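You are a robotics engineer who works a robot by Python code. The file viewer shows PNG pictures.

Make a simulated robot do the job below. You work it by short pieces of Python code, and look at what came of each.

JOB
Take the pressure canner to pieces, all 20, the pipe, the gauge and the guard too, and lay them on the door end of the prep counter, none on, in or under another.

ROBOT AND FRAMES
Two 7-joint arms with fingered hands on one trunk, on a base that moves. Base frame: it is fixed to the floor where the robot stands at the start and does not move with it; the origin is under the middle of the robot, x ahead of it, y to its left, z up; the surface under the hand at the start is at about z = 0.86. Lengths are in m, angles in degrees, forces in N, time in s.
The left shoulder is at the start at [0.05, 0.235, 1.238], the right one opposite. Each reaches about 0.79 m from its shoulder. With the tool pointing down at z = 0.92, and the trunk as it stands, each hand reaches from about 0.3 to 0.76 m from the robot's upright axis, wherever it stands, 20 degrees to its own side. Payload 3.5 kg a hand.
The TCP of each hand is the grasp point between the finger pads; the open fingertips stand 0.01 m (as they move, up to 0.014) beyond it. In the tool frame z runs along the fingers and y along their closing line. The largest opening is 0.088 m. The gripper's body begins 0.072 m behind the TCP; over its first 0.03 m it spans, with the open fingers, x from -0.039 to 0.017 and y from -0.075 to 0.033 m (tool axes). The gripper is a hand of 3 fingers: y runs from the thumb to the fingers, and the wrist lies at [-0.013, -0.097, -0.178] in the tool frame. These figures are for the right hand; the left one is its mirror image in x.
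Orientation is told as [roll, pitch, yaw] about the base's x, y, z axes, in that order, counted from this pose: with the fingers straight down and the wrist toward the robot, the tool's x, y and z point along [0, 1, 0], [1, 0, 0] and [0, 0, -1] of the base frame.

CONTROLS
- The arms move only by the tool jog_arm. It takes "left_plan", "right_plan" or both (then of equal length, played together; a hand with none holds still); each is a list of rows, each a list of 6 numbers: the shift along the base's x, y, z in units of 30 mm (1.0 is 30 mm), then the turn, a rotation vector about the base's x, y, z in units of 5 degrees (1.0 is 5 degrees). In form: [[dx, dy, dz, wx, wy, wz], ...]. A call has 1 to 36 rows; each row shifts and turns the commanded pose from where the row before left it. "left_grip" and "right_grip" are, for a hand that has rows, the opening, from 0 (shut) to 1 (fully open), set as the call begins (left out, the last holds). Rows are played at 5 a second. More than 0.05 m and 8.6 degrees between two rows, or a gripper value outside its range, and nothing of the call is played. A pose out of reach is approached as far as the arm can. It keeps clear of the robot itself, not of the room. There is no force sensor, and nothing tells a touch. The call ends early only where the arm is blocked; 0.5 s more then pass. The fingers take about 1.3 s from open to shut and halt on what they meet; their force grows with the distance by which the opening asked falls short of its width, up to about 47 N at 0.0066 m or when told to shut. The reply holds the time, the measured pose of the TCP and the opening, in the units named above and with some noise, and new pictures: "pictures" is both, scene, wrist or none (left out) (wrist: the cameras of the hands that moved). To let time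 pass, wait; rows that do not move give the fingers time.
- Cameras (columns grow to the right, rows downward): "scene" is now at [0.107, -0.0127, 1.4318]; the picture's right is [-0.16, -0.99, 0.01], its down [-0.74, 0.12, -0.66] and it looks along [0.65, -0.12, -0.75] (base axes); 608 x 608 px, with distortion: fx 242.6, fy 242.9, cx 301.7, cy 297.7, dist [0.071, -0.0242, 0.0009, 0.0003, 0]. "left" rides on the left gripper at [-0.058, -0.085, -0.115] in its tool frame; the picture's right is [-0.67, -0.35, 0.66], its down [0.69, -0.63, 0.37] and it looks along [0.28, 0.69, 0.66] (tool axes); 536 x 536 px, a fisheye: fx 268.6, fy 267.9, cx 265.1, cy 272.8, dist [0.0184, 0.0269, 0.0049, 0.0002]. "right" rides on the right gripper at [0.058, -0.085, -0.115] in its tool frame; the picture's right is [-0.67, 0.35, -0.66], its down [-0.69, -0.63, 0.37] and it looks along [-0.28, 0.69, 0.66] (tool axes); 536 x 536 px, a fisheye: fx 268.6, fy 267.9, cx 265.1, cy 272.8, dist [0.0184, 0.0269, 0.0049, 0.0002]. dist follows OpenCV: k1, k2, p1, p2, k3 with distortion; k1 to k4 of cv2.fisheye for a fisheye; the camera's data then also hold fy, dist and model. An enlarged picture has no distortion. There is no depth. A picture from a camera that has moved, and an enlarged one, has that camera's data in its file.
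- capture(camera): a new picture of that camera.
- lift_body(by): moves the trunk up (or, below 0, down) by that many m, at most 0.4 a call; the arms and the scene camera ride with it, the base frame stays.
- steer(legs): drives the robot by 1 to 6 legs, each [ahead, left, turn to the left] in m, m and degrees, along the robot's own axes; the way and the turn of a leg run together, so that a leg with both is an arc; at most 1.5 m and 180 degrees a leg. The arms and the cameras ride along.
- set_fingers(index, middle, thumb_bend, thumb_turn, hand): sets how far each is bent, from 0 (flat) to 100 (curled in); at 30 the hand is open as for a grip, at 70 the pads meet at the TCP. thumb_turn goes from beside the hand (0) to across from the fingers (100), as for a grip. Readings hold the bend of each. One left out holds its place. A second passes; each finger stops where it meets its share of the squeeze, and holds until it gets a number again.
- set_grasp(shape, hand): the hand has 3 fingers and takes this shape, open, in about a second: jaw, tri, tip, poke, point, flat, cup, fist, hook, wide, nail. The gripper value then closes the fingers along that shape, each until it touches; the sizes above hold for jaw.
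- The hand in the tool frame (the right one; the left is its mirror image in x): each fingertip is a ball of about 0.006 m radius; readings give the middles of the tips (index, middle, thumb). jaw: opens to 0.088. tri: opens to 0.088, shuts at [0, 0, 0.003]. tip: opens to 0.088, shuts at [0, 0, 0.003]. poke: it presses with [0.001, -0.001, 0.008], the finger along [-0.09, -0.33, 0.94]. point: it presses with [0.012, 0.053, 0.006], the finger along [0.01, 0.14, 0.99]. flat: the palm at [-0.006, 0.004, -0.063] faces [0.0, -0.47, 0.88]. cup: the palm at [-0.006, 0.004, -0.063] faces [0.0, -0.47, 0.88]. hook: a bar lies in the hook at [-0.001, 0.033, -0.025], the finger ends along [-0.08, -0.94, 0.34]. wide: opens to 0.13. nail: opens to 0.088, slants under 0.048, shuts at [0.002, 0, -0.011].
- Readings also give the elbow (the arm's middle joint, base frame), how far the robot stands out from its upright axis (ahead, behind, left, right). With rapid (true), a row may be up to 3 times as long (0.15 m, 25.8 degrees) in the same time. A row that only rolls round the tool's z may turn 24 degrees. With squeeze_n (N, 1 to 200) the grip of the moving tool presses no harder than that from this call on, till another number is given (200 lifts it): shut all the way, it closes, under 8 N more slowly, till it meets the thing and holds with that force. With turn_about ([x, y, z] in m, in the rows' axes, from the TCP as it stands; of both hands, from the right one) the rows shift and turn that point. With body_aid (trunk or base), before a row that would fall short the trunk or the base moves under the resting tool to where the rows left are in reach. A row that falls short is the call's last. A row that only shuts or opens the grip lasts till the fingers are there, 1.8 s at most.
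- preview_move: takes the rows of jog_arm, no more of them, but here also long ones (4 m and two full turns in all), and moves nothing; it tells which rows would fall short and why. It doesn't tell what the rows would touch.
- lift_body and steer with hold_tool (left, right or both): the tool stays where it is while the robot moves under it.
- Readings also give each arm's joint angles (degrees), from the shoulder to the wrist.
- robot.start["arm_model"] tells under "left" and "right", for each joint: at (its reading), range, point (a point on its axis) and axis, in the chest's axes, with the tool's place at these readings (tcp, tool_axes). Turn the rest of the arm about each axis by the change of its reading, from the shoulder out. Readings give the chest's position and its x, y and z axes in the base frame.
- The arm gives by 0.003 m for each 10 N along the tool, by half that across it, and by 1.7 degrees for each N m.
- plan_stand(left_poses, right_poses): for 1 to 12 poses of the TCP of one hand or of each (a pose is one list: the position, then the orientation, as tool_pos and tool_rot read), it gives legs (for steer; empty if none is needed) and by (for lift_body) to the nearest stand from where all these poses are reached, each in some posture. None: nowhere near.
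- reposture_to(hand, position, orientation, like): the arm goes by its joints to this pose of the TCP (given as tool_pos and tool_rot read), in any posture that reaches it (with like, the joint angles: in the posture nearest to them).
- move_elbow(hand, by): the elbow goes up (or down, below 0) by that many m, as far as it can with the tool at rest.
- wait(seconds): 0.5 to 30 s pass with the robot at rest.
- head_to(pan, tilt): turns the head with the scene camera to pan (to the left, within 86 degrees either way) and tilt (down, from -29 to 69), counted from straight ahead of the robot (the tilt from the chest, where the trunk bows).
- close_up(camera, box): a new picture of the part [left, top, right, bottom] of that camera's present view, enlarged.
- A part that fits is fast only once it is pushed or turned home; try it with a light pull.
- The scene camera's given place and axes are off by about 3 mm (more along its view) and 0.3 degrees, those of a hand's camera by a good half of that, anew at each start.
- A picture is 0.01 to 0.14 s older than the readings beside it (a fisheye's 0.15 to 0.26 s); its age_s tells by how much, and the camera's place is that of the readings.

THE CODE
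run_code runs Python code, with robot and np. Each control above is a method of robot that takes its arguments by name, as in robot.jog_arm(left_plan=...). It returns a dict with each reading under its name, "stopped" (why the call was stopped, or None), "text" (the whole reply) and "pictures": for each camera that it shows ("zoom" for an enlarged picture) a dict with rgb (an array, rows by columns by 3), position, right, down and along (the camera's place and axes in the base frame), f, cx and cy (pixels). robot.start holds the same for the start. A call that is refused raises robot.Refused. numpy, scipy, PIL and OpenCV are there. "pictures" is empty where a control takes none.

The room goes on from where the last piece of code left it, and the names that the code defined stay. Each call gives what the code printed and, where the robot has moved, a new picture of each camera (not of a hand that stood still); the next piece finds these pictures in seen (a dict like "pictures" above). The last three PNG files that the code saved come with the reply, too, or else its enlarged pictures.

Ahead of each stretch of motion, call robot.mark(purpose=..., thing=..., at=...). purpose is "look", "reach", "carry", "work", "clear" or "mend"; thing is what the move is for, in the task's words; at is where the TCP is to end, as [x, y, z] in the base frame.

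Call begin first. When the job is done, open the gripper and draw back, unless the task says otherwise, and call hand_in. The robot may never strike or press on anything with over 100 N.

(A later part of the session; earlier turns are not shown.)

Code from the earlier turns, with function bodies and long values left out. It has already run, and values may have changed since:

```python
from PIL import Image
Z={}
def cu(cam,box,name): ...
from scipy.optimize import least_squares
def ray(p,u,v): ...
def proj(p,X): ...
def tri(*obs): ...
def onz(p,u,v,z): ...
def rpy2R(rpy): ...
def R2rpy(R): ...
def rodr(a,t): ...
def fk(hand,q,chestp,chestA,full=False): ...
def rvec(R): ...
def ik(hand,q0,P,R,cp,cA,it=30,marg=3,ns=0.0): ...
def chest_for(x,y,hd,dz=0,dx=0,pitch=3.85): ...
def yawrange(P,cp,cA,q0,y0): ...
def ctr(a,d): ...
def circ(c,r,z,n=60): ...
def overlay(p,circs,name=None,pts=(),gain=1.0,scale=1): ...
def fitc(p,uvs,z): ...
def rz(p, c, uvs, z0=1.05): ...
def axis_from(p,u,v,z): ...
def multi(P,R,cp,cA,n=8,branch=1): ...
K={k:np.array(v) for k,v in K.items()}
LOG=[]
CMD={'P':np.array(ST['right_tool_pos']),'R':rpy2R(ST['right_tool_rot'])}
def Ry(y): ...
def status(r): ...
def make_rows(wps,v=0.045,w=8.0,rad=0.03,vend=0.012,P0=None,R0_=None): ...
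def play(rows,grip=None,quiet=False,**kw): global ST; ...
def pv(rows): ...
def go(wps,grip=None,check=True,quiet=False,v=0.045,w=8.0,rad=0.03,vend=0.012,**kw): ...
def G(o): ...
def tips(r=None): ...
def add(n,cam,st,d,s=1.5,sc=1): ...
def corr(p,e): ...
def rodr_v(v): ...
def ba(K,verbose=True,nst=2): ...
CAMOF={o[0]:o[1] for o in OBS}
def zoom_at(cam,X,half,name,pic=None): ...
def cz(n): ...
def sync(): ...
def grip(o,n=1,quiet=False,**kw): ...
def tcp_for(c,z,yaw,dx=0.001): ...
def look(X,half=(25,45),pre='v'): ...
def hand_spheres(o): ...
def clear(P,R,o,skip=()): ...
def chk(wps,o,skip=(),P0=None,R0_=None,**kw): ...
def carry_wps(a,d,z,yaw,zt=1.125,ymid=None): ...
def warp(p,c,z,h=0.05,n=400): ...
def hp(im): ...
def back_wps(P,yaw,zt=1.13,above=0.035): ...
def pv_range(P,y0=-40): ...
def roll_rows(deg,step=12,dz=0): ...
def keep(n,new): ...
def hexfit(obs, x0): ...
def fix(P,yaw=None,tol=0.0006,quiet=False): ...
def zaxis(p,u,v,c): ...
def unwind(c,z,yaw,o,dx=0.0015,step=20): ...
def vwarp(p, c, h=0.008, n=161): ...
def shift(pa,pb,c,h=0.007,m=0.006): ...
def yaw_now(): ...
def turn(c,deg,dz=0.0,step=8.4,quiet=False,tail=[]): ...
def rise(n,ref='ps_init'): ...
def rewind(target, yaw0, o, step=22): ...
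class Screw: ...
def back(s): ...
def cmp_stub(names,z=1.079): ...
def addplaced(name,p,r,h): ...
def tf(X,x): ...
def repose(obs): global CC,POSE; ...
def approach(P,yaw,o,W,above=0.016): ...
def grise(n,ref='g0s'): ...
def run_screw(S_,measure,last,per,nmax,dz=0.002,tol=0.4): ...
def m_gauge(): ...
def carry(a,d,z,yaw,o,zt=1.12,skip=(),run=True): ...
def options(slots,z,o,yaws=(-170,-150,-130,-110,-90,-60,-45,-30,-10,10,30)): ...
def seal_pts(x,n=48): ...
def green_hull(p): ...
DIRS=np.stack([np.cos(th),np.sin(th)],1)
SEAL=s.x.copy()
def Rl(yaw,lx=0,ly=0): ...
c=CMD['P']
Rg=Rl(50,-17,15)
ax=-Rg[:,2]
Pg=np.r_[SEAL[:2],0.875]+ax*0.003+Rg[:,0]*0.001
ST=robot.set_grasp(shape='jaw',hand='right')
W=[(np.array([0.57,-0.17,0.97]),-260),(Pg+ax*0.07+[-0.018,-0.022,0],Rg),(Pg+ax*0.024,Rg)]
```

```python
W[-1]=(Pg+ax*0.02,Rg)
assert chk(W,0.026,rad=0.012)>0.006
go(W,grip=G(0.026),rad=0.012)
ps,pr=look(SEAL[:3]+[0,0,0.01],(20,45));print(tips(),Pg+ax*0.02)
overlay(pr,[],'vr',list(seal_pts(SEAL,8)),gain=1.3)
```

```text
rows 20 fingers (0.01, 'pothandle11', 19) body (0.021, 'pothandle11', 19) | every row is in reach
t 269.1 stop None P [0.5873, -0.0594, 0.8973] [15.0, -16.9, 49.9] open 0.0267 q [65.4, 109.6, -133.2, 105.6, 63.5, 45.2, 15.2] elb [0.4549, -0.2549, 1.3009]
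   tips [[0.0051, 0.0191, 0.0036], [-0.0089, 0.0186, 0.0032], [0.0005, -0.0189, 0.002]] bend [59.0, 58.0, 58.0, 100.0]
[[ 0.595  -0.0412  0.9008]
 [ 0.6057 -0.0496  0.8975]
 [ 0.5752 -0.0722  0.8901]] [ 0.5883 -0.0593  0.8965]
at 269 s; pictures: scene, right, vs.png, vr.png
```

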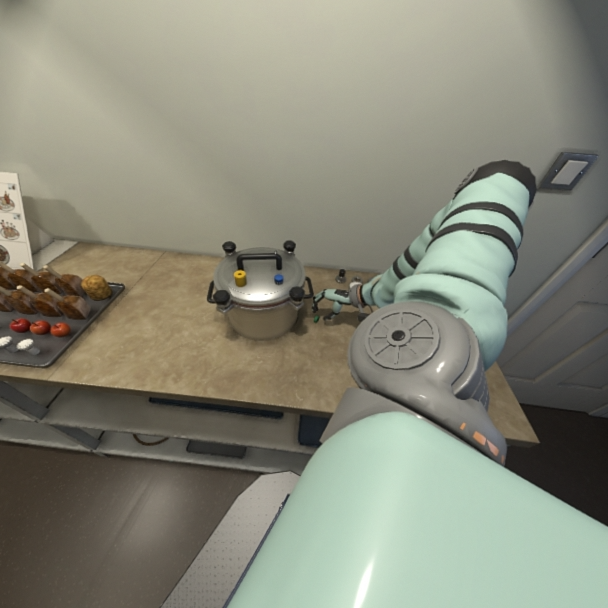

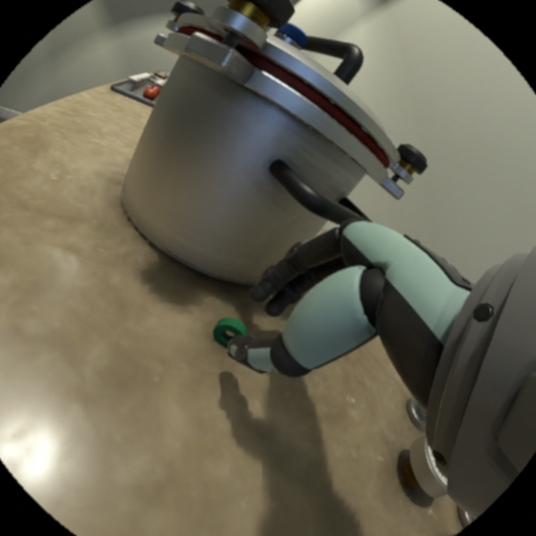

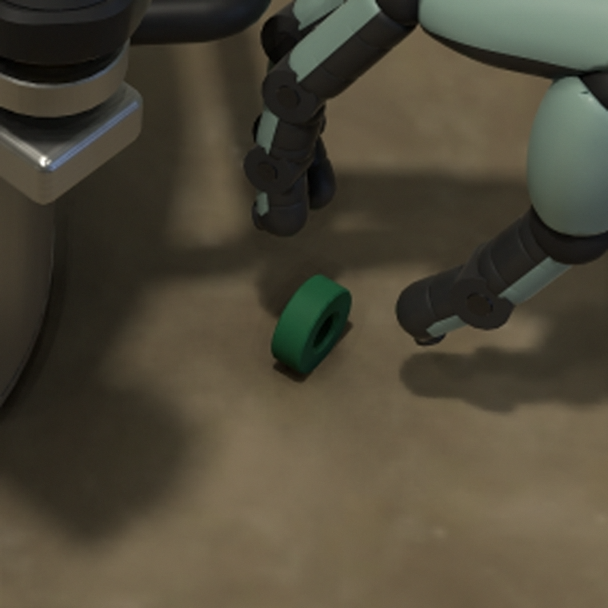

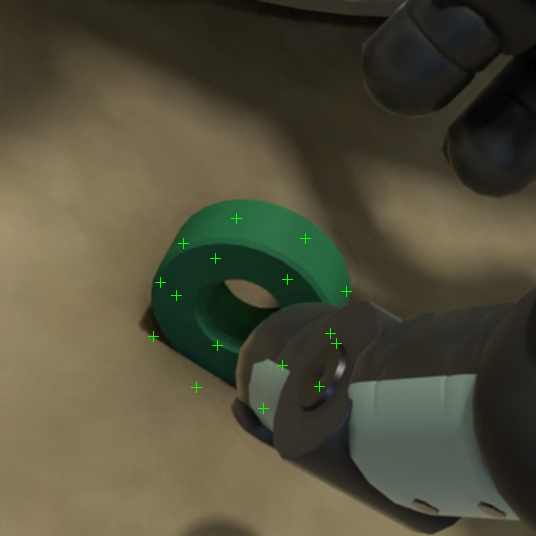

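```python
keep('vs','ms2');keep('vr','mr2')
ok=np.array([DIRS[i]@[0.8,0.6]<0.2 for i in range(24)])
H2=[(cz('ms2'),(green_hull(cz('ms2'))@DIRS.T).max(0),np.ones(24,bool)),(cz('mr2'),(green_hull(cz('mr2'))@DIRS.T).max(0),ok)]
s=least_squares(lambda x:np.concatenate([((proj(p,seal_pts(np.r_[x[:4],0.0108,0.0072]))@DIRS.T).max(0)-h)[m] for p,h,m in H2]),SEAL[:4],x_scale=[.001]*3+[.1]);print(s.x,np.degrees(s.x[3]),np.abs(s.fun).max());SEAL2=s.x
for n,b in(('k1',[195,0,305,110]),('k2',[365,130,440,205]),('k3',[140,0,220,80])):
    q=robot.close_up(camera='right',box=b)['pictures']['zoom'];Z[n]=q;CAMOF[n]='right';Image.fromarray(np.clip(q['rgb']*1.4,0,255).astype(np.uint8)).save(n+'.png')
```

```text
[ 0.5888 -0.0493  0.8726  0.8908] 51.03728788238674 2.7588937553887263
at 269 s; pictures: k1.png, k2.png, k3.png
```

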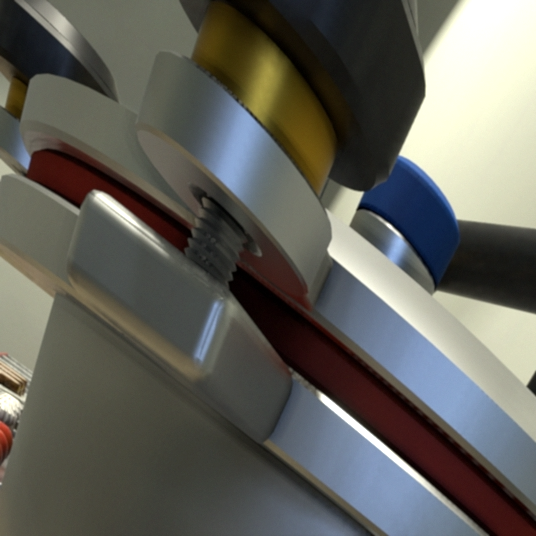

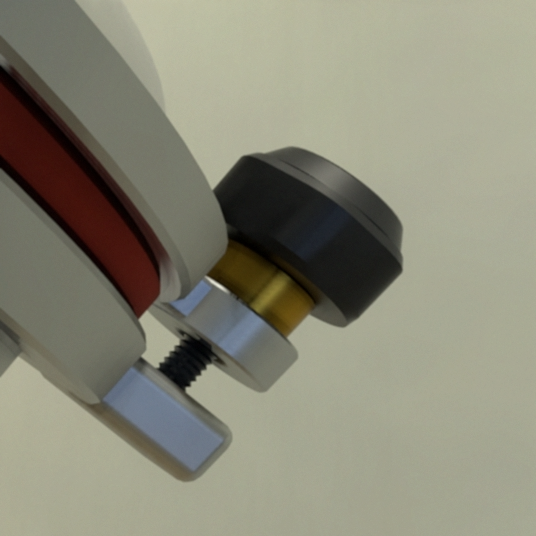

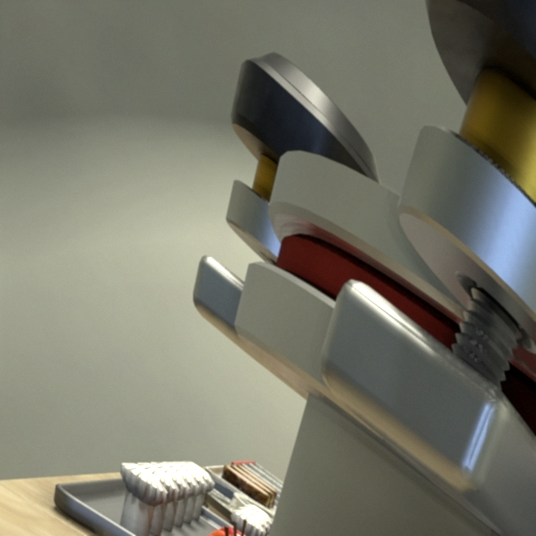

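```python
Pg=np.array([0.5888,-0.0497,0.875])+ax*0.003+Rg[:,0]*0.001
sync();go([(Pg,Rg)],v=0.008,vend=0.004)
grip(0,squeeze_n=9)
ps,pr=look(SEAL[:3]+[0,0,0.01],(20,45));print(tips())
```

```text
t 270.2 stop None P [0.589, -0.0495, 0.8781] [15.0, -16.9, 50.1] open 0.0267 q [63.2, 104.5, -133.4, 103.6, 68.2, 48.4, 10.7] elb [0.4677, -0.2385, 1.2874]
   tips [[0.0051, 0.0191, 0.0036], [-0.0089, 0.0186, 0.0032], [0.0005, -0.0189, 0.002]] bend [59.0, 58.0, 58.0, 100.0]
t 271.8 stop None P [0.5892, -0.0492, 0.8783] [15.0, -16.9, 50.1] open 0.0056 q [63.3, 104.5, -133.4, 103.6, 68.3, 48.2, 10.7] elb [0.4677, -0.2385, 1.2874]
   tips [[0.0048, 0.0046, 0.0029], [-0.0089, 0.0055, 0.0018], [0.0, -0.0096, 0.0018]] bend [70.0, 71.0, 66.0, 100.0]
[[ 0.5882 -0.042   0.8781]
 [ 0.5996 -0.0495  0.876 ]
 [ 0.5833 -0.0556  0.8738]]
at 272 s; pictures: scene, right, vs.png, vr.png
```

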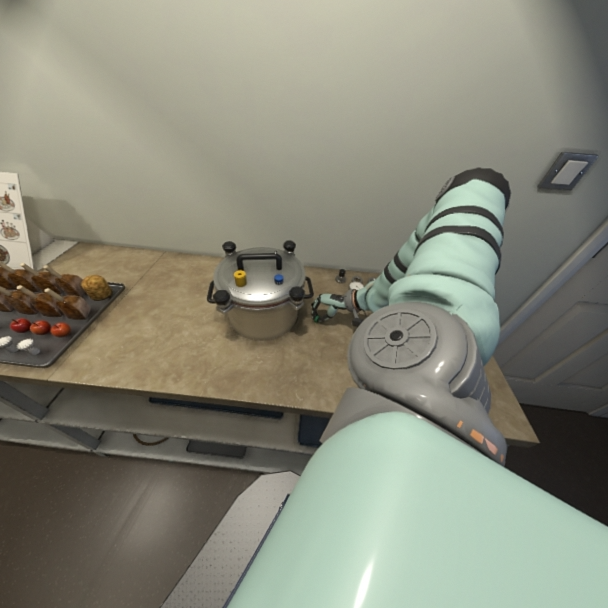

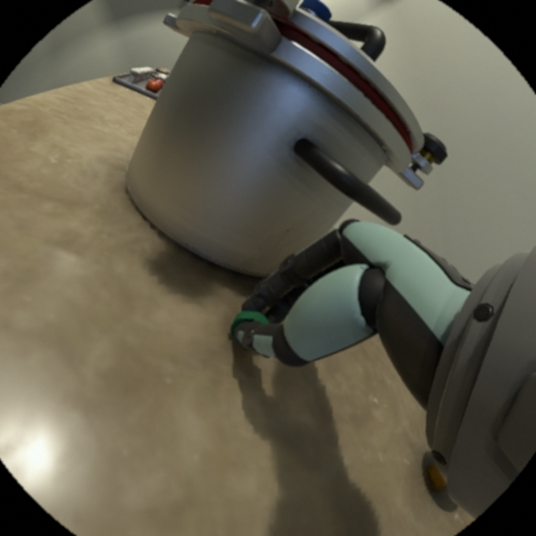

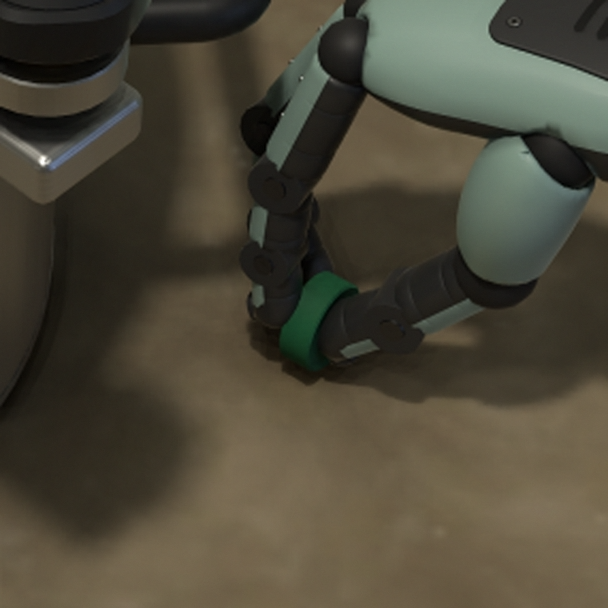

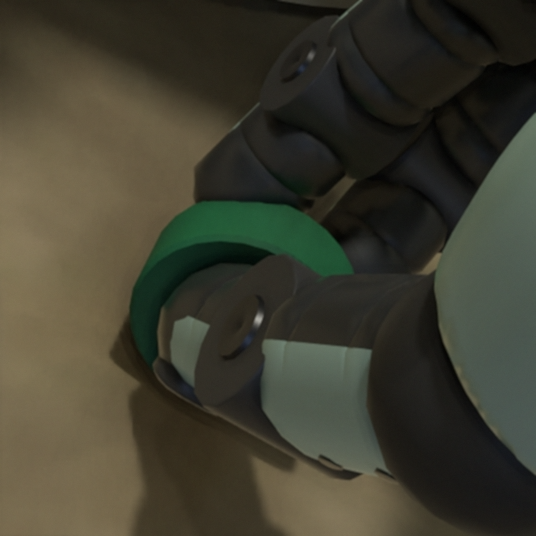

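```python
sync();c=CMD['P'].copy();d50=np.array([np.cos(np.radians(50)),np.sin(np.radians(50)),0])
tgt=np.r_[ctr(0.415,0.345),0]+d50*0.0146;Pe=c+np.r_[tgt[:2]-[0.5888,-0.0497],0.0008]
W=[(c+[-0.004,-0.012,0.012],None),(c+[0.01,-0.05,0.018],None),(Pe+[0,0,0.018],None),(Pe,None)]
print(chk(W+[(Pe-d50*0.028,None),(Pe-d50*0.028+[0,0,0.06],None)],0.034,rad=0.01))
robot.mark(purpose='mend',thing='gauge seal',at=list(Pe))
go(W,v=0.025,rad=0.01,vend=0.004)
assert ST['right_opening']>0.003
grip(0.034)
_=look(Pe,(20,0),'u')
go([(Pe-d50*0.028+[0,0,0.001],None)],v=0.009)
_=look(Pe-d50*0.015,(20,50))
```

```text
rows 8 fingers (0.017, 'pothandle11', 0) body (0.016, 'pothandle11', 0) | every row is in reach
0.016
t 273.7 stop None P [0.6688, -0.13, 0.879] [15.0, -17.1, 50.3] open 0.0045 q [45.0, 99.3, -121.6, 76.1, 47.4, 64.1, 32.1] elb [0.4757, -0.2326, 1.2569]
   tips [[0.0041, 0.0053, 0.0033], [-0.01, 0.0044, 0.0028], [0.0, -0.0096, 0.0018]] bend [70.0, 71.0, 66.0, 100.0]
t 275.2 stop None P [0.6689, -0.1299, 0.879] [14.9, -17.0, 50.3] open 0.0345 q [45.1, 99.3, -121.6, 76.2, 47.4, 63.9, 32.1] elb [0.4757, -0.2326, 1.2569]
   tips [[0.0059, 0.0216, 0.0039], [-0.0104, 0.0232, 0.0025], [-0.0009, -0.0239, 0.0027]] bend [55.0, 55.0, 53.0, 100.0]
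t 276.3 stop None P [0.6509, -0.1517, 0.8794] [15.0, -17.1, 50.3] open 0.0343 q [41.9, 101.0, -121.9, 78.5, 47.6, 67.5, 27.9] elb [0.4711, -0.2413, 1.2614]
   tips [[0.0059, 0.0216, 0.0039], [-0.0104, 0.0232, 0.0025], [-0.0009, -0.0239, 0.0027]] bend [55.0, 55.0, 53.0, 100.0]
at 276 s; pictures: scene, right, us.png, vs.png, vr.png
```

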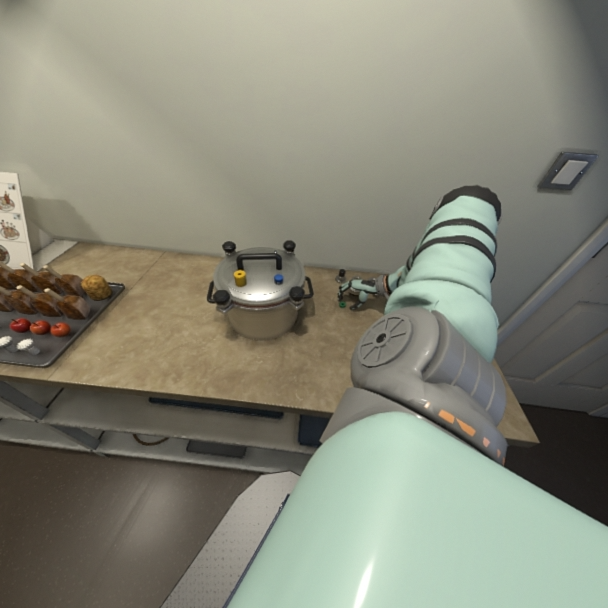

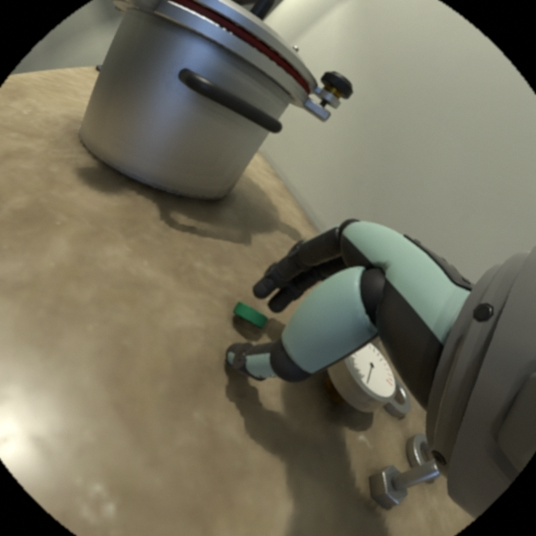

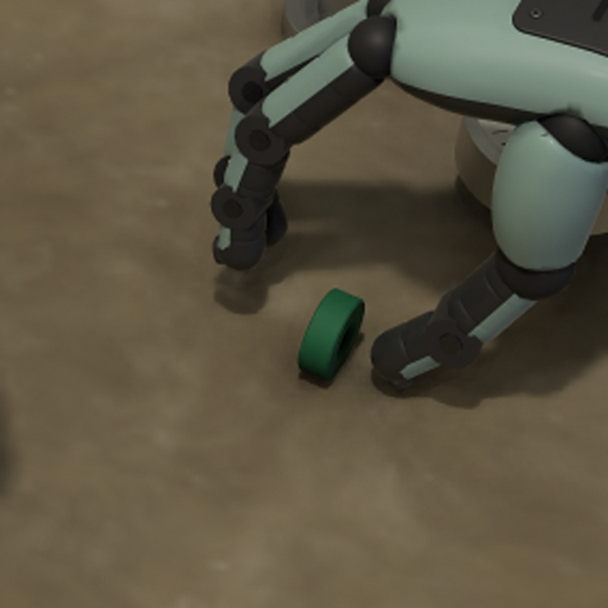

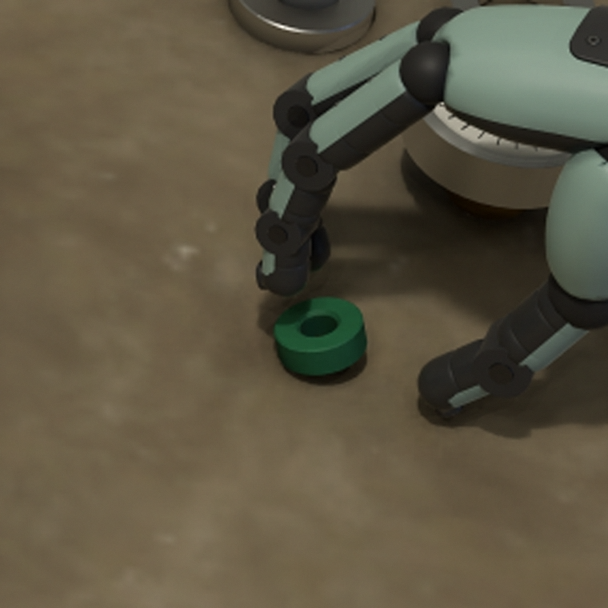

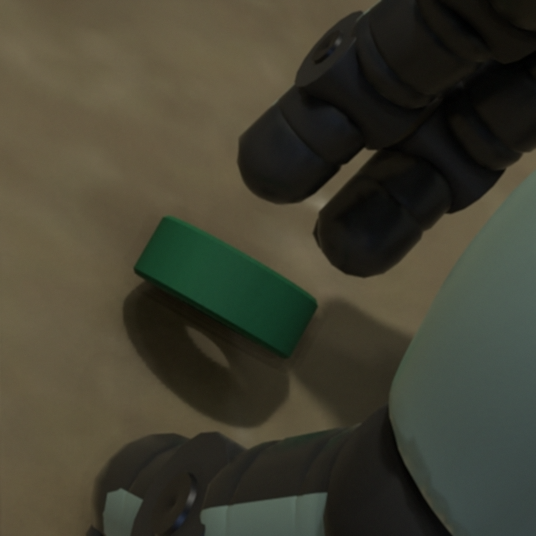

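```python
ps=zoom_at('scene',Pe-d50*0.015,20,'vs');Xs=onz(ps,320,322,0.868);print(Xs);addplaced('seal',Xs[:2],0.011,0.008)
cp0=np.array(ST['chest position']);cA0=ST['chest axes']
def simroll(P,q,ys):
    out=[]
    for y in ys:
        q2,ok=ik('right',q,P,Ry(y),cp0,cA0,60);out.append((y,ok,q2.round(0),np.abs(q2-q).max().round(0)));q=q2
    return out
for o in simroll(np.r_[K['yellow'][:2],1.062],np.array(ST['right_joint angles']),range(-300,71,20)): print(o)
```

```text
[ 0.6612 -0.1422  0.868 ]
(-300, True, array([ 24.,  93., -18., 120.,  92., -67.,  52.]), np.float64(135.0))
(-280, True, array([ 22.,  91., -15., 113., 109., -64.,  18.]), np.float64(33.0))
(-260, True, array([ 25.,  85., -15., 104., 125., -74.,  -7.]), np.float64(26.0))
(-240, True, array([ 33.,  80., -18.,  96., 139., -91., -24.]), np.float64(16.0))
(-220, True, array([  41.,   75.,  -23.,   87.,  150., -109.,  -34.]), np.float64(18.0))
(-200, False, array([  49.,   70.,  -29.,   79.,  161., -128.,  -40.]), np.float64(19.0))
(-180, False, array([  46.,   72.,  -28.,   76.,  161., -135.,  -54.]), np.float64(13.0))
(-160, False, array([  61.,   83.,  -58.,   80.,  161., -122.,  -83.]), np.float64(30.0))
(-140, False, array([  87.,   82.,  -88.,   82.,  161., -124., -100.]), np.float64(30.0))
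(-120, False, array([ 110.,   75., -118.,   81.,  161., -124., -122.]), np.float64(30.0))
(-100, False, array([ 103.,   68., -108.,   84.,  161., -135., -128.]), np.float64(11.0))
(-80, True, array([ 100.,   68., -103.,   92.,  153., -137., -138.]), np.float64(10.0))
(-60, True, array([  96.,   72.,  -95.,  101.,  141., -138., -150.]), np.float64(12.0))
(-40, True, array([  88.,   76.,  -85.,  110.,  128., -137., -166.]), np.float64(16.0))
(-20, False, array([  58.,   73.,  -47.,  118.,  127., -161., -169.]), np.float64(39.0))
(0, False, array([  62.,   74.,  -54.,  127.,  123., -161., -169.]), np.float64(10.0))
(20, False, array([  68.,   74.,  -66.,  136.,  117., -161., -169.]), np.float64(12.0))
(40, False, array([  80.,   72.,  -85.,  141.,  109., -161., -169.]), np.float64(19.0))
(60, False, array([  90.,   63., -109.,  141.,   97., -161., -169.]), np.float64(24.0))
at 276 s; pictures: vs.png
```

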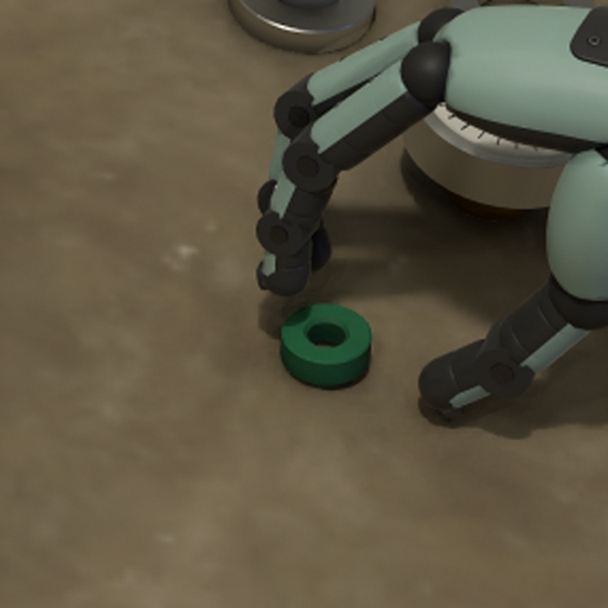

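```python
cy=K['yellow'][:2]
sync();c=CMD['P'].copy()
P=tcp_for(cy,1.062,-112,0.001)
W=[(c+[-0.005,-0.008,0.04],None),(np.array([0.62,-0.17,0.98]),-260),(np.array([0.63,-0.15,1.08]),-180),(np.array([0.59,0.06,1.13]),-125),(np.r_[P[:2],1.115],-112),(P,-112)]
print(chk(W,0.042,('guard',),rad=0.022))
for y in range(-112,70,25): print(y,clear(P,Ry(y),0.04,('pot','guard')))
```

```text
rows 30 fingers (0.012, 'pot', 29) body (0.031, 'lidhandle0', 29) | every row is in reach
0.012
-112 [(np.float64(0.03229998988610148), 'lidhandle0'), (np.float64(0.03128956410493017), 'lidhandle0')]
-87 [(np.float64(0.024547064918680445), 'kNL'), (np.float64(0.04377182081772267), 'lidhandle0')]
-62 [(np.float64(0.016508741758606192), 'kNL'), (np.float64(0.04459710492763291), 'kNL')]
-37 [(np.float64(0.0129301135740683), 'lidhandle2'), (np.float64(0.04349858047947662), 'kNL')]
-12 [(np.float64(0.008291289361951889), 'lidhandle1'), (np.float64(0.043505295287372986), 'lidhandle1')]
13 [(np.float64(0.007443648685463631), 'lidhandle1'), (np.float64(0.04176496375496196), 'lidhandle1')]
38 [(np.float64(0.009157442026746423), 'lidhandle0'), (np.float64(0.03998567195855652), 'lidhandle1')]
63 [(np.float64(0.020513379926990052), 'lidhandle0'), (np.float64(0.04042254014055401), 'lidhandle0')]
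at 276 s; pictures: scene
```

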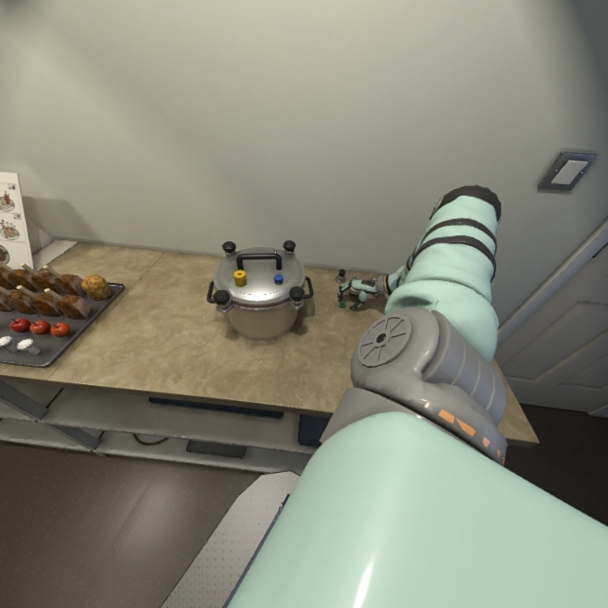

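```python
robot.mark(purpose='reach',thing='guard',at=list(P))
approach(P,-112,0.042,W)
ps,pr=look(np.r_[cy,1.06],(25,50))
overlay(pr,[(cy,0.014,1.069),(cy,0.014,1.038)],'vr',tips(),gain=1.2)
```

```text
t 284.5 stop None P [0.5639, 0.1534, 1.061] [-0.1, 0.0, -112.2] open 0.0415 q [99.2, 67.4, -104.1, 80.2, -116.2, 139.9, -43.0] elb [0.5099, -0.0189, 1.3181]
   tips [[0.0048, 0.0275, 0.0027], [-0.0094, 0.0276, 0.003], [-0.0002, -0.0281, 0.002]] bend [51.0, 51.0, 50.0, 100.0]
   error mm [1.2 0.1 1. ]
at 285 s; pictures: scene, right, vs.png, vr.png
```

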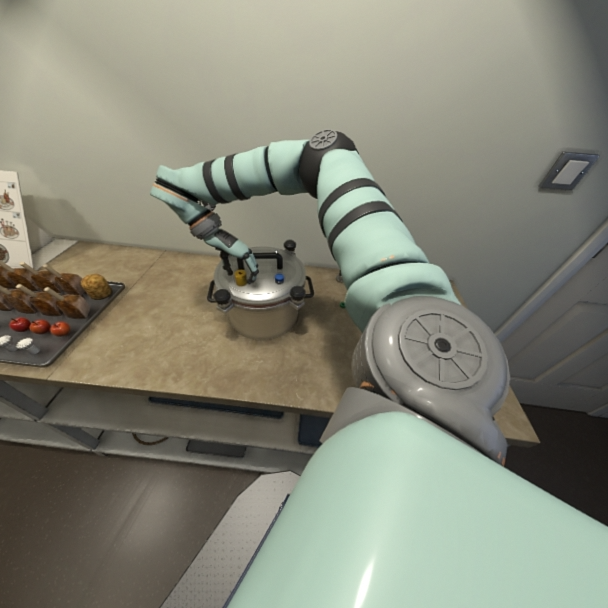

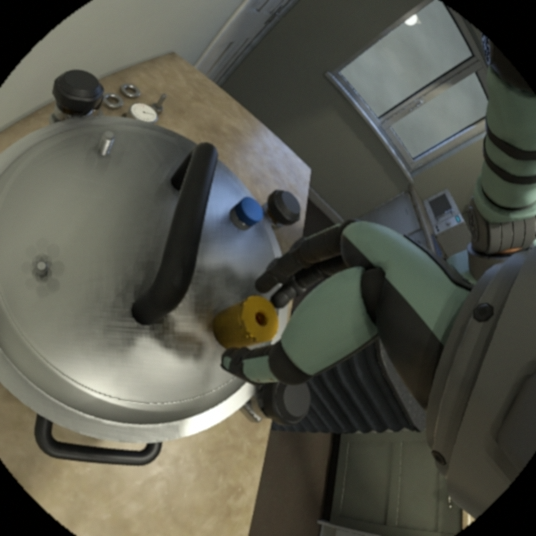

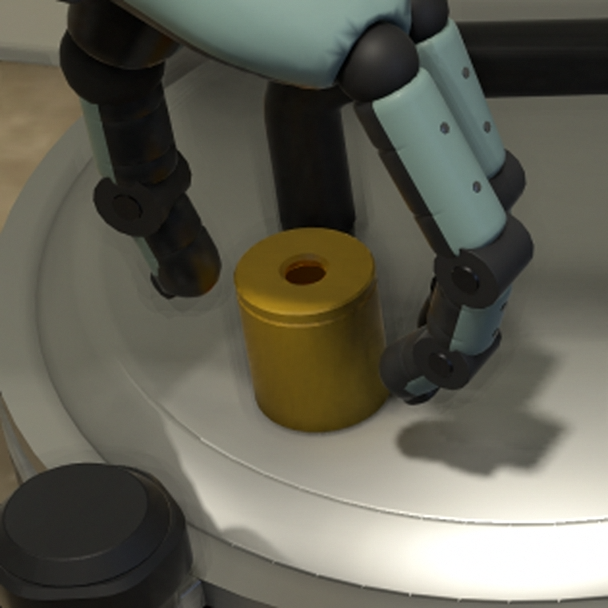

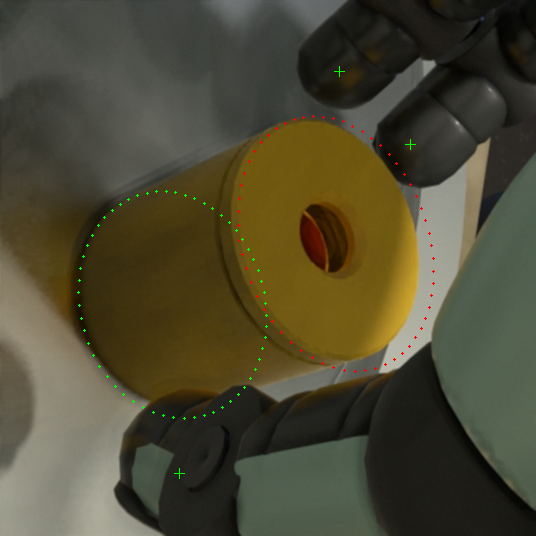

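```python
keep('vs','y0s');keep('vr','y0r')
X,res=tri((cz('y0s'),304,267),(cz('y0r'),333,241));print(X,res);cy=(X[:2]+cy)/2
robot.mark(purpose='work',thing='guard',at=list(np.r_[cy,1.062]))
SY=Screw(cy,1.061,-112,62,0.041,15,CMD['P']+[0.001,0,0])
SY.stroke(dz=0.001,pull=0)
ps,pr=look(np.r_[cy,1.06],(25,50))
```

```text
[0.5651 0.1544 1.0688] [0.0309 0.0309]
stroke 1 t 290.9 None P [0.5662, 0.1603, 1.0627] [-0.1, -0.1, 62.4] dz mm 1.6 open 0.0195 0.0 [[0.0078, 0.003, 0.003], [-0.0088, -0.0007, 0.0008], [0.0103, 0.0018, -0.0003]]
at 291 s; pictures: scene, right, vs.png, vr.png
```

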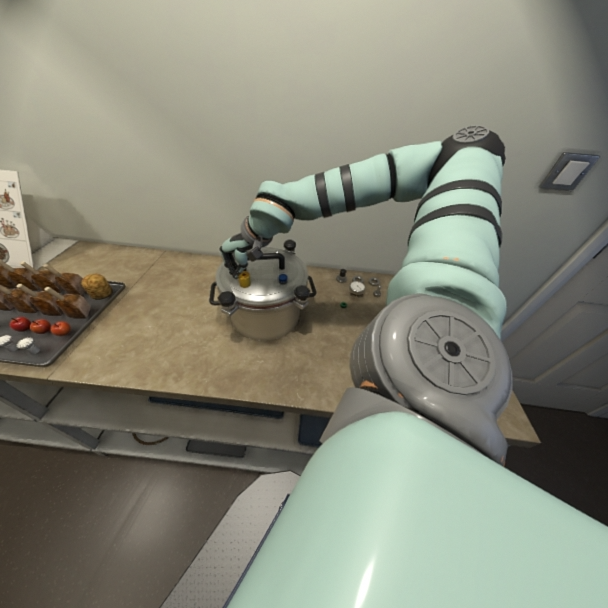

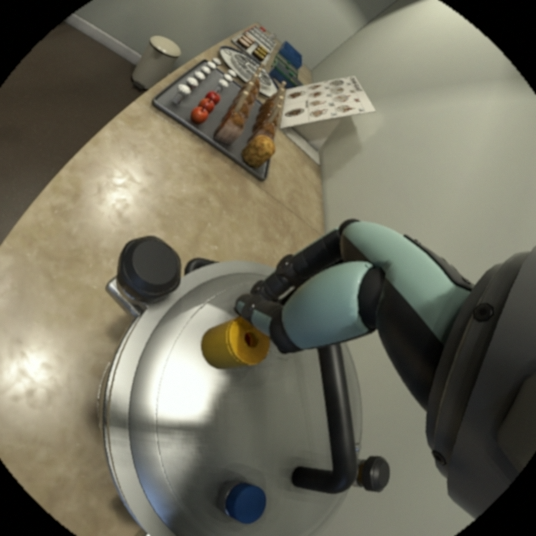

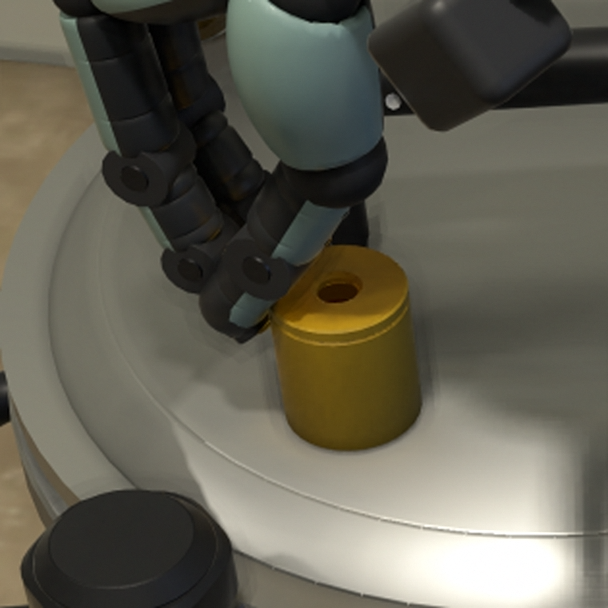

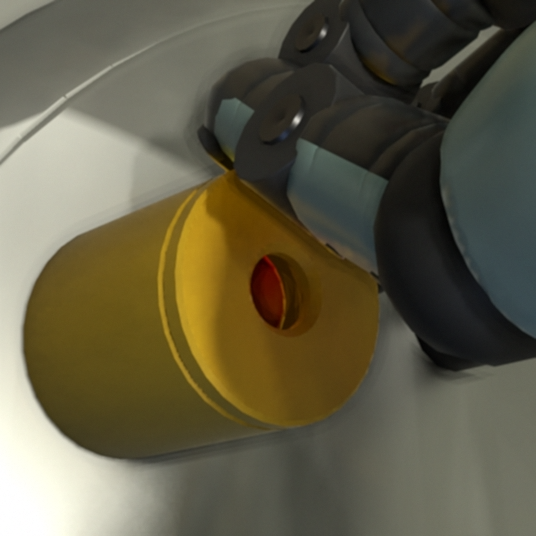

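```python
keep('vs','y1s');keep('vr','y1r')
X,res=tri((cz('y1s'),338,287),(cz('y1r'),286,295));print(X,res)
for n,uv0,uvs in(('y0s',(304,267),[(320,432),(270,418),(370,418)]),('y1s',(338,287),[(350,449),(300,437),(402,434)])):
    c_=onz(cz(n),*uv0,1.0688);print(n,c_,rz(cz(n),c_,uvs,1.04))
ps=zoom_at('scene',[0.62,0.105,1.04],50,'t7');overlay(ps,[],'t7',list(K.values()))
q=zoom_at('right',X,20,'y1z')
for r in LOG[-3:]: print(r['time_s'],r['chest position'],r['right_tool_pos'],r['right_fingertips'],r['right_joint angles'])
```

```text
[0.5564 0.1466 1.0706] [0.0496 0.0496]
y0s [0.5651 0.1544 1.0688] (array([0.0129, 1.0372]), np.float64(0.0003))
y1s [0.5586 0.1471 1.0688] (array([0.0143, 1.0397]), np.float64(0.0))
284.5 [-0.0011, 0.0278, 1.2238] [0.5639, 0.1534, 1.061] [[0.0048, 0.0275, 0.0027], [-0.0094, 0.0276, 0.003], [-0.0002, -0.0281, 0.002]] [99.2, 67.4, -104.1, 80.2, -116.2, 139.9, -43.0]
286.0 [-0.0013, 0.0275, 1.2238] [0.5638, 0.1531, 1.0611] [[0.0051, 0.0151, 0.004], [-0.0088, 0.0129, 0.0035], [-0.0004, -0.0179, 0.0018]] [99.2, 67.4, -104.2, 80.2, -116.2, 139.9, -43.0]
290.9 [-0.0016, 0.0301, 1.2235] [0.5662, 0.1603, 1.0627] [[0.0078, 0.003, 0.003], [-0.0088, -0.0007, 0.0008], [0.0103, 0.0018, -0.0003]] [105.2, 103.4, -112.1, 120.6, -113.0, 43.7, -156.4]
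at 291 s; pictures: t7.png, y1z.png
```

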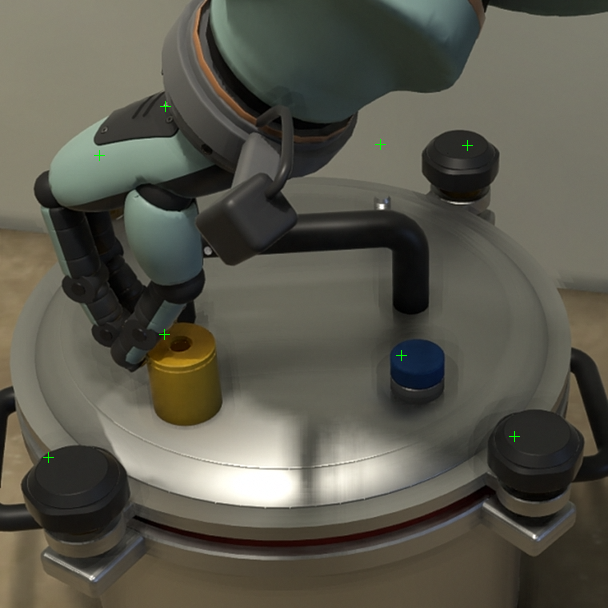

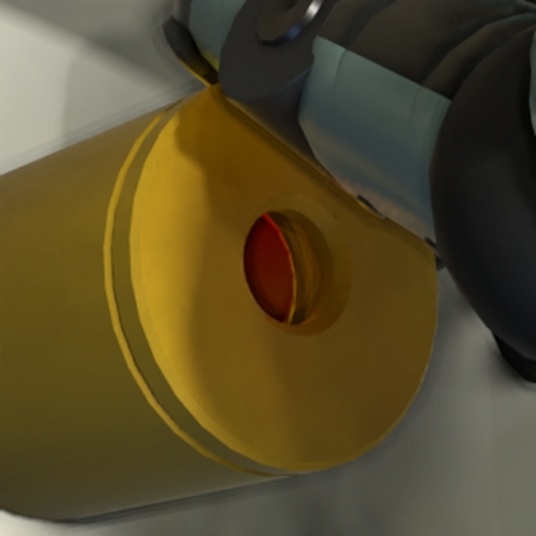

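```python
p=cz('t7')
repose([(p,k,np.array(uv),1.5) for k,uv in {'blue':(417,355),'kNL':(72,471),'kNR':(535,433),'kFR':(461,146)}.items()])
print(K['yellow'],zaxis(p,180,343,K['yellow']),zaxis(cz('y1s'),338,287,K['yellow']))
print('before',zaxis(cz('t6'),183,331,np.array([0.5642,0.1539])),zaxis(cz('y0s'),304,267,np.array([0.5642,0.1539])))
ims=[vwarp(cz('y0s'),[0.5642,0.1539,1.052],0.03,500),vwarp(cz('y1s'),np.r_[K['yellow'][:2],1.052],0.03,500)]
Image.fromarray(np.hstack(ims)).save('cmp.png')
```

```text
pose mm,deg [-2.3 -4.2] 2.03 res 1.4
[0.5588 0.1471 1.069 ] (np.float64(1.0689), array([-0. ,  0.1])) (np.float64(1.0686), array([-0.,  0.]))
before (np.float64(1.0689), array([-0.1,  0.6])) (np.float64(1.0696), array([-0.1,  0.3]))
at 291 s; pictures: cmp.png
```

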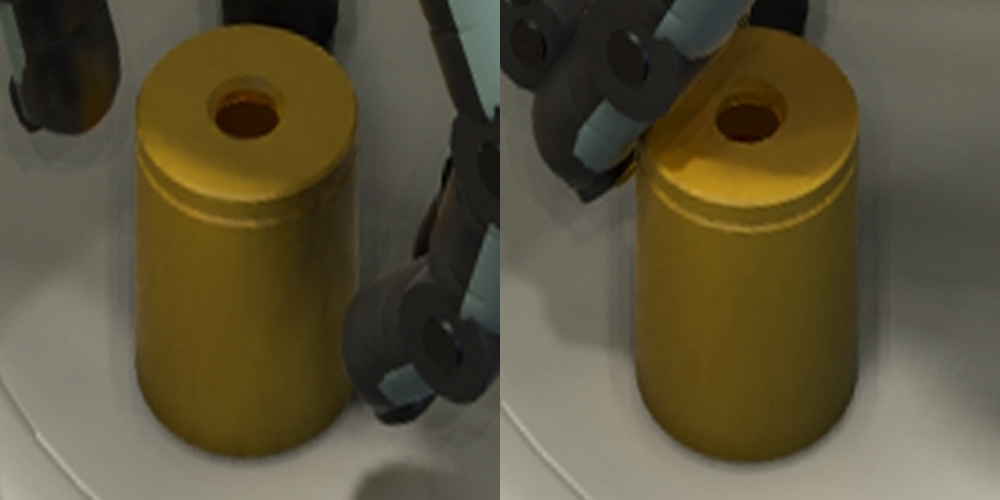

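```python
cy=K['yellow'][:2].copy()
robot.mark(purpose='mend',thing='guard',at=list(np.r_[cy,1.056]))
sync();c=CMD['P'].copy()
go([(c+[-0.002,0.003,0.012],None),(c+[-0.003,0.002,0.034],None)],v=0.015,rad=0.008,quiet=True)
P=tcp_for(cy,1.057,-105,0.001)
d=np.r_[P[:2]-CMD['P'][:2],0]
play([list(d/0.03*0.5)+[0,0,0]]*2+roll_rows(-105-R2rpy(CMD['R'])[2],22),grip=G(0.041),quiet=True)
e=P-np.array(ST['right_tool_pos']);play([list(e/0.03*f)+[0,0,0] for f in(0.25,0.35,0.25,0.15)])
print(((P-np.array(ST['right_tool_pos']))*1000).round(1))
ps,pr=look(np.r_[cy,1.06],(25,50))
```

```text
t 295.8 stop None P [0.5585, 0.1476, 1.0559] [-0.1, 0.0, -105.0] open 0.0391 q [98.6, 68.9, -103.3, 85.6, -119.0, 138.3, -45.0] elb [0.509, -0.0282, 1.3185]
   tips [[0.0051, 0.026, 0.0034], [-0.009, 0.0271, 0.0026], [0.0001, -0.0271, 0.0027]] bend [52.0, 51.0, 52.0, 100.0]
[ 1.2 -0.8  1.1]
at 296 s; pictures: scene, right, vs.png, vr.png
```

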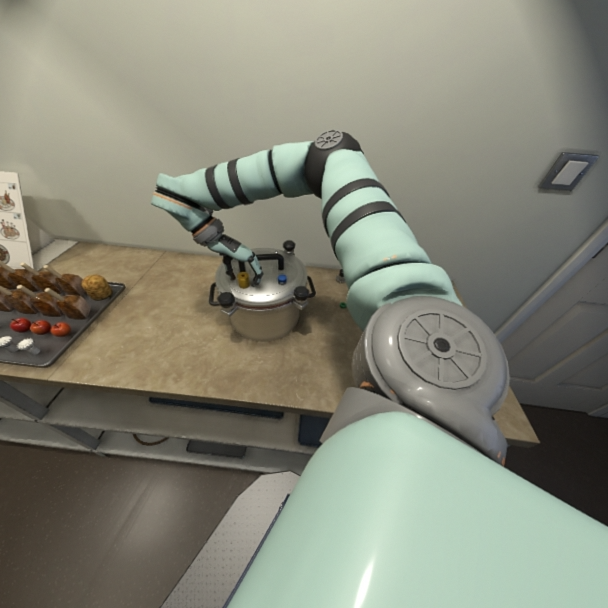

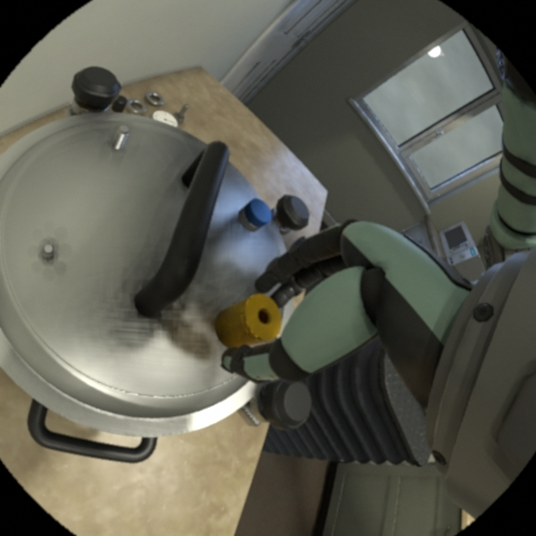

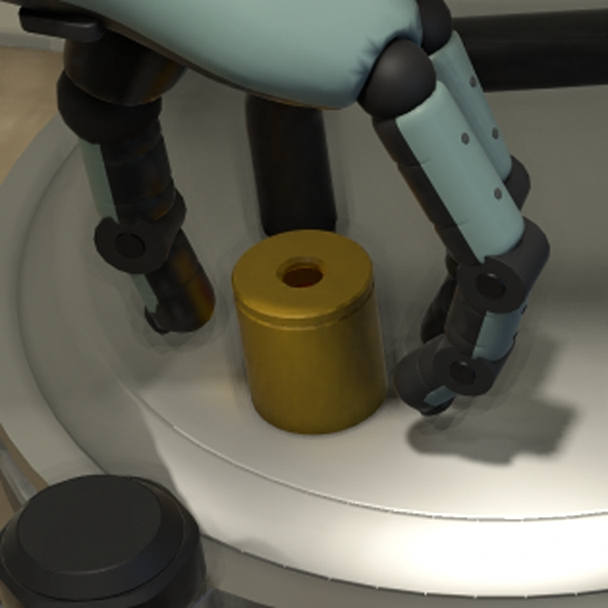

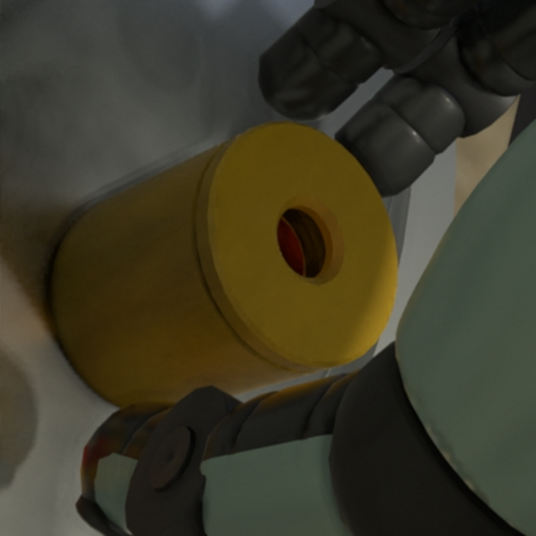

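```python
keep('vs','y2s');keep('vr','y2r')
X,res=tri((cz('y2s'),302,271),(cz('y2r'),311,242));print(X,res,cy);cy=(X[:2]+cy)/2
robot.mark(purpose='work',thing='guard',at=list(np.r_[cy,1.056]))
grip(0,squeeze_n=25)
zoom_at('right',np.r_[cy,1.06],50,'y3r')
turn(cy,25,0,step=5)
ps,pr=look(np.r_[cy,1.06],(25,50))
```

```text
[0.561  0.1477 1.0671] [0.2361 0.2361] [0.5588 0.1471]
t 297.1 stop None P [0.5586, 0.1476, 1.056] [-0.2, 0.0, -105.0] open 0.0187 q [98.6, 68.9, -103.3, 85.6, -119.0, 138.4, -45.0] elb [0.509, -0.0282, 1.3185]
   tips [[0.0055, 0.015, 0.0029], [-0.0102, 0.0154, 0.0031], [-0.0007, -0.0161, 0.0016]] bend [61.0, 62.0, 61.0, 100.0]
t 298.8 stop None P [0.5583, 0.1471, 1.0558] [0.1, -0.1, -80.2] open 0.0139 q [102.2, 70.2, -106.2, 95.8, -127.2, 133.5, -57.7] elb [0.5062, -0.034, 1.3312]
   tips [[0.0124, 0.0118, 0.0029], [-0.0085, 0.0136, 0.0026], [-0.0043, -0.0155, 0.002]] bend [63.0, 63.0, 62.0, 100.0]
at 299 s; pictures: scene, right, y3r.png, vs.png, vr.png
```

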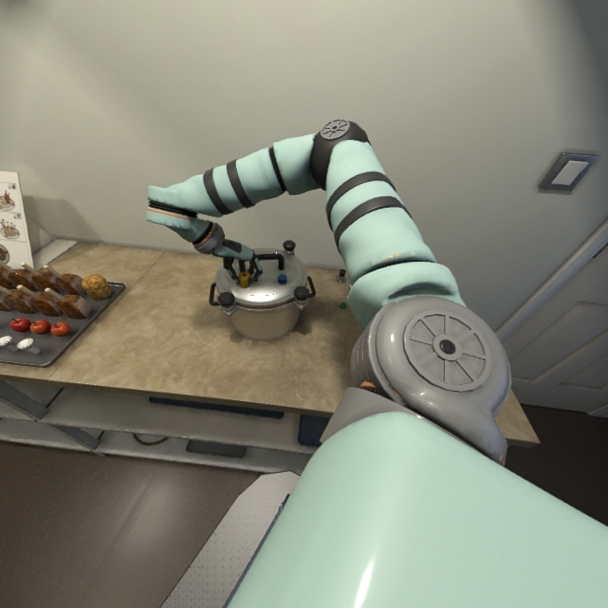

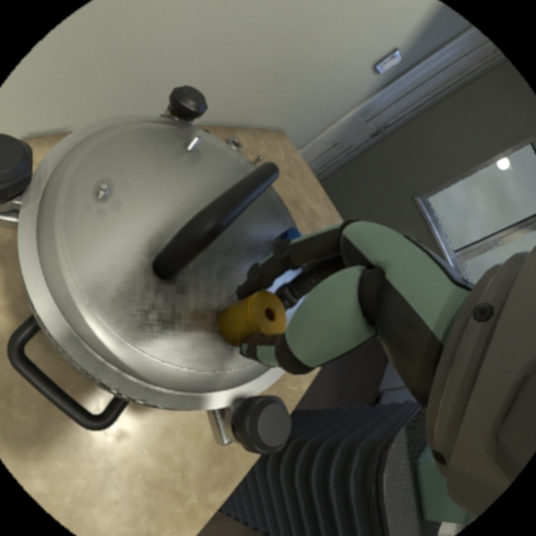

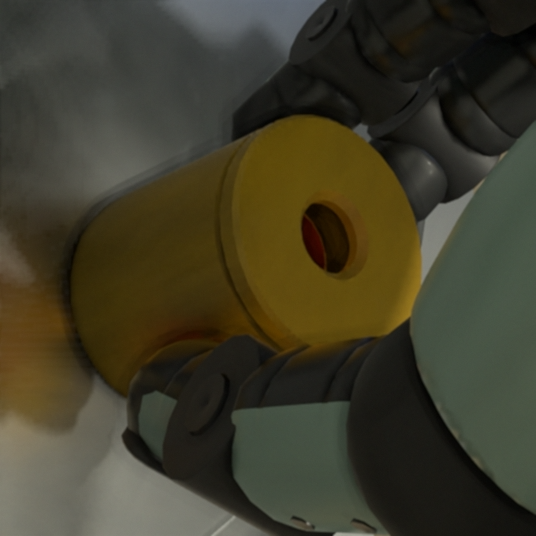

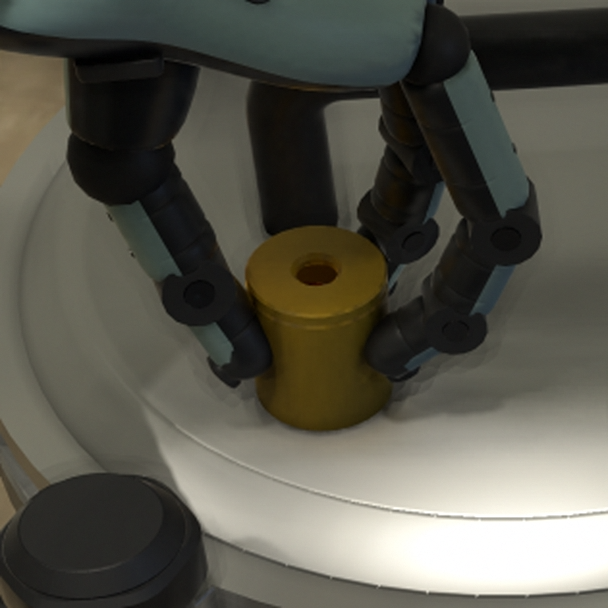

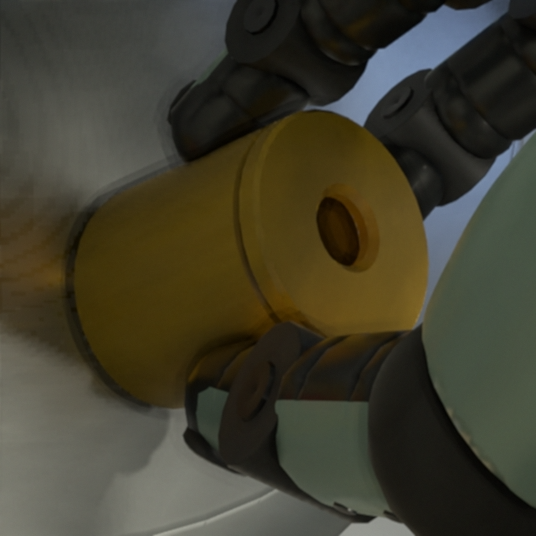

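```python
robot.mark(purpose='carry',thing='guard',at=list(np.r_[ctr(0.30,0.355),0.88]))
play([[0,0,x/30,0,0,0] for x in(2,3,4,5)],grip=0,squeeze_n=9)
ps,pr=look(np.r_[cy,1.06],(25,50))
```

```text
t 300.1 stop None P [0.5586, 0.1454, 1.0702] [0.2, -0.2, -80.3] open 0.0176 q [104.7, 70.5, -107.3, 95.7, -127.1, 135.4, -59.5] elb [0.5079, -0.0363, 1.3407]
   tips [[0.006, 0.016, 0.0041], [-0.01, 0.0146, 0.0025], [0.0007, -0.017, 0.0026]] bend [60.0, 63.0, 62.0, 100.0]
at 300 s; pictures: scene, right, vs.png, vr.png
```

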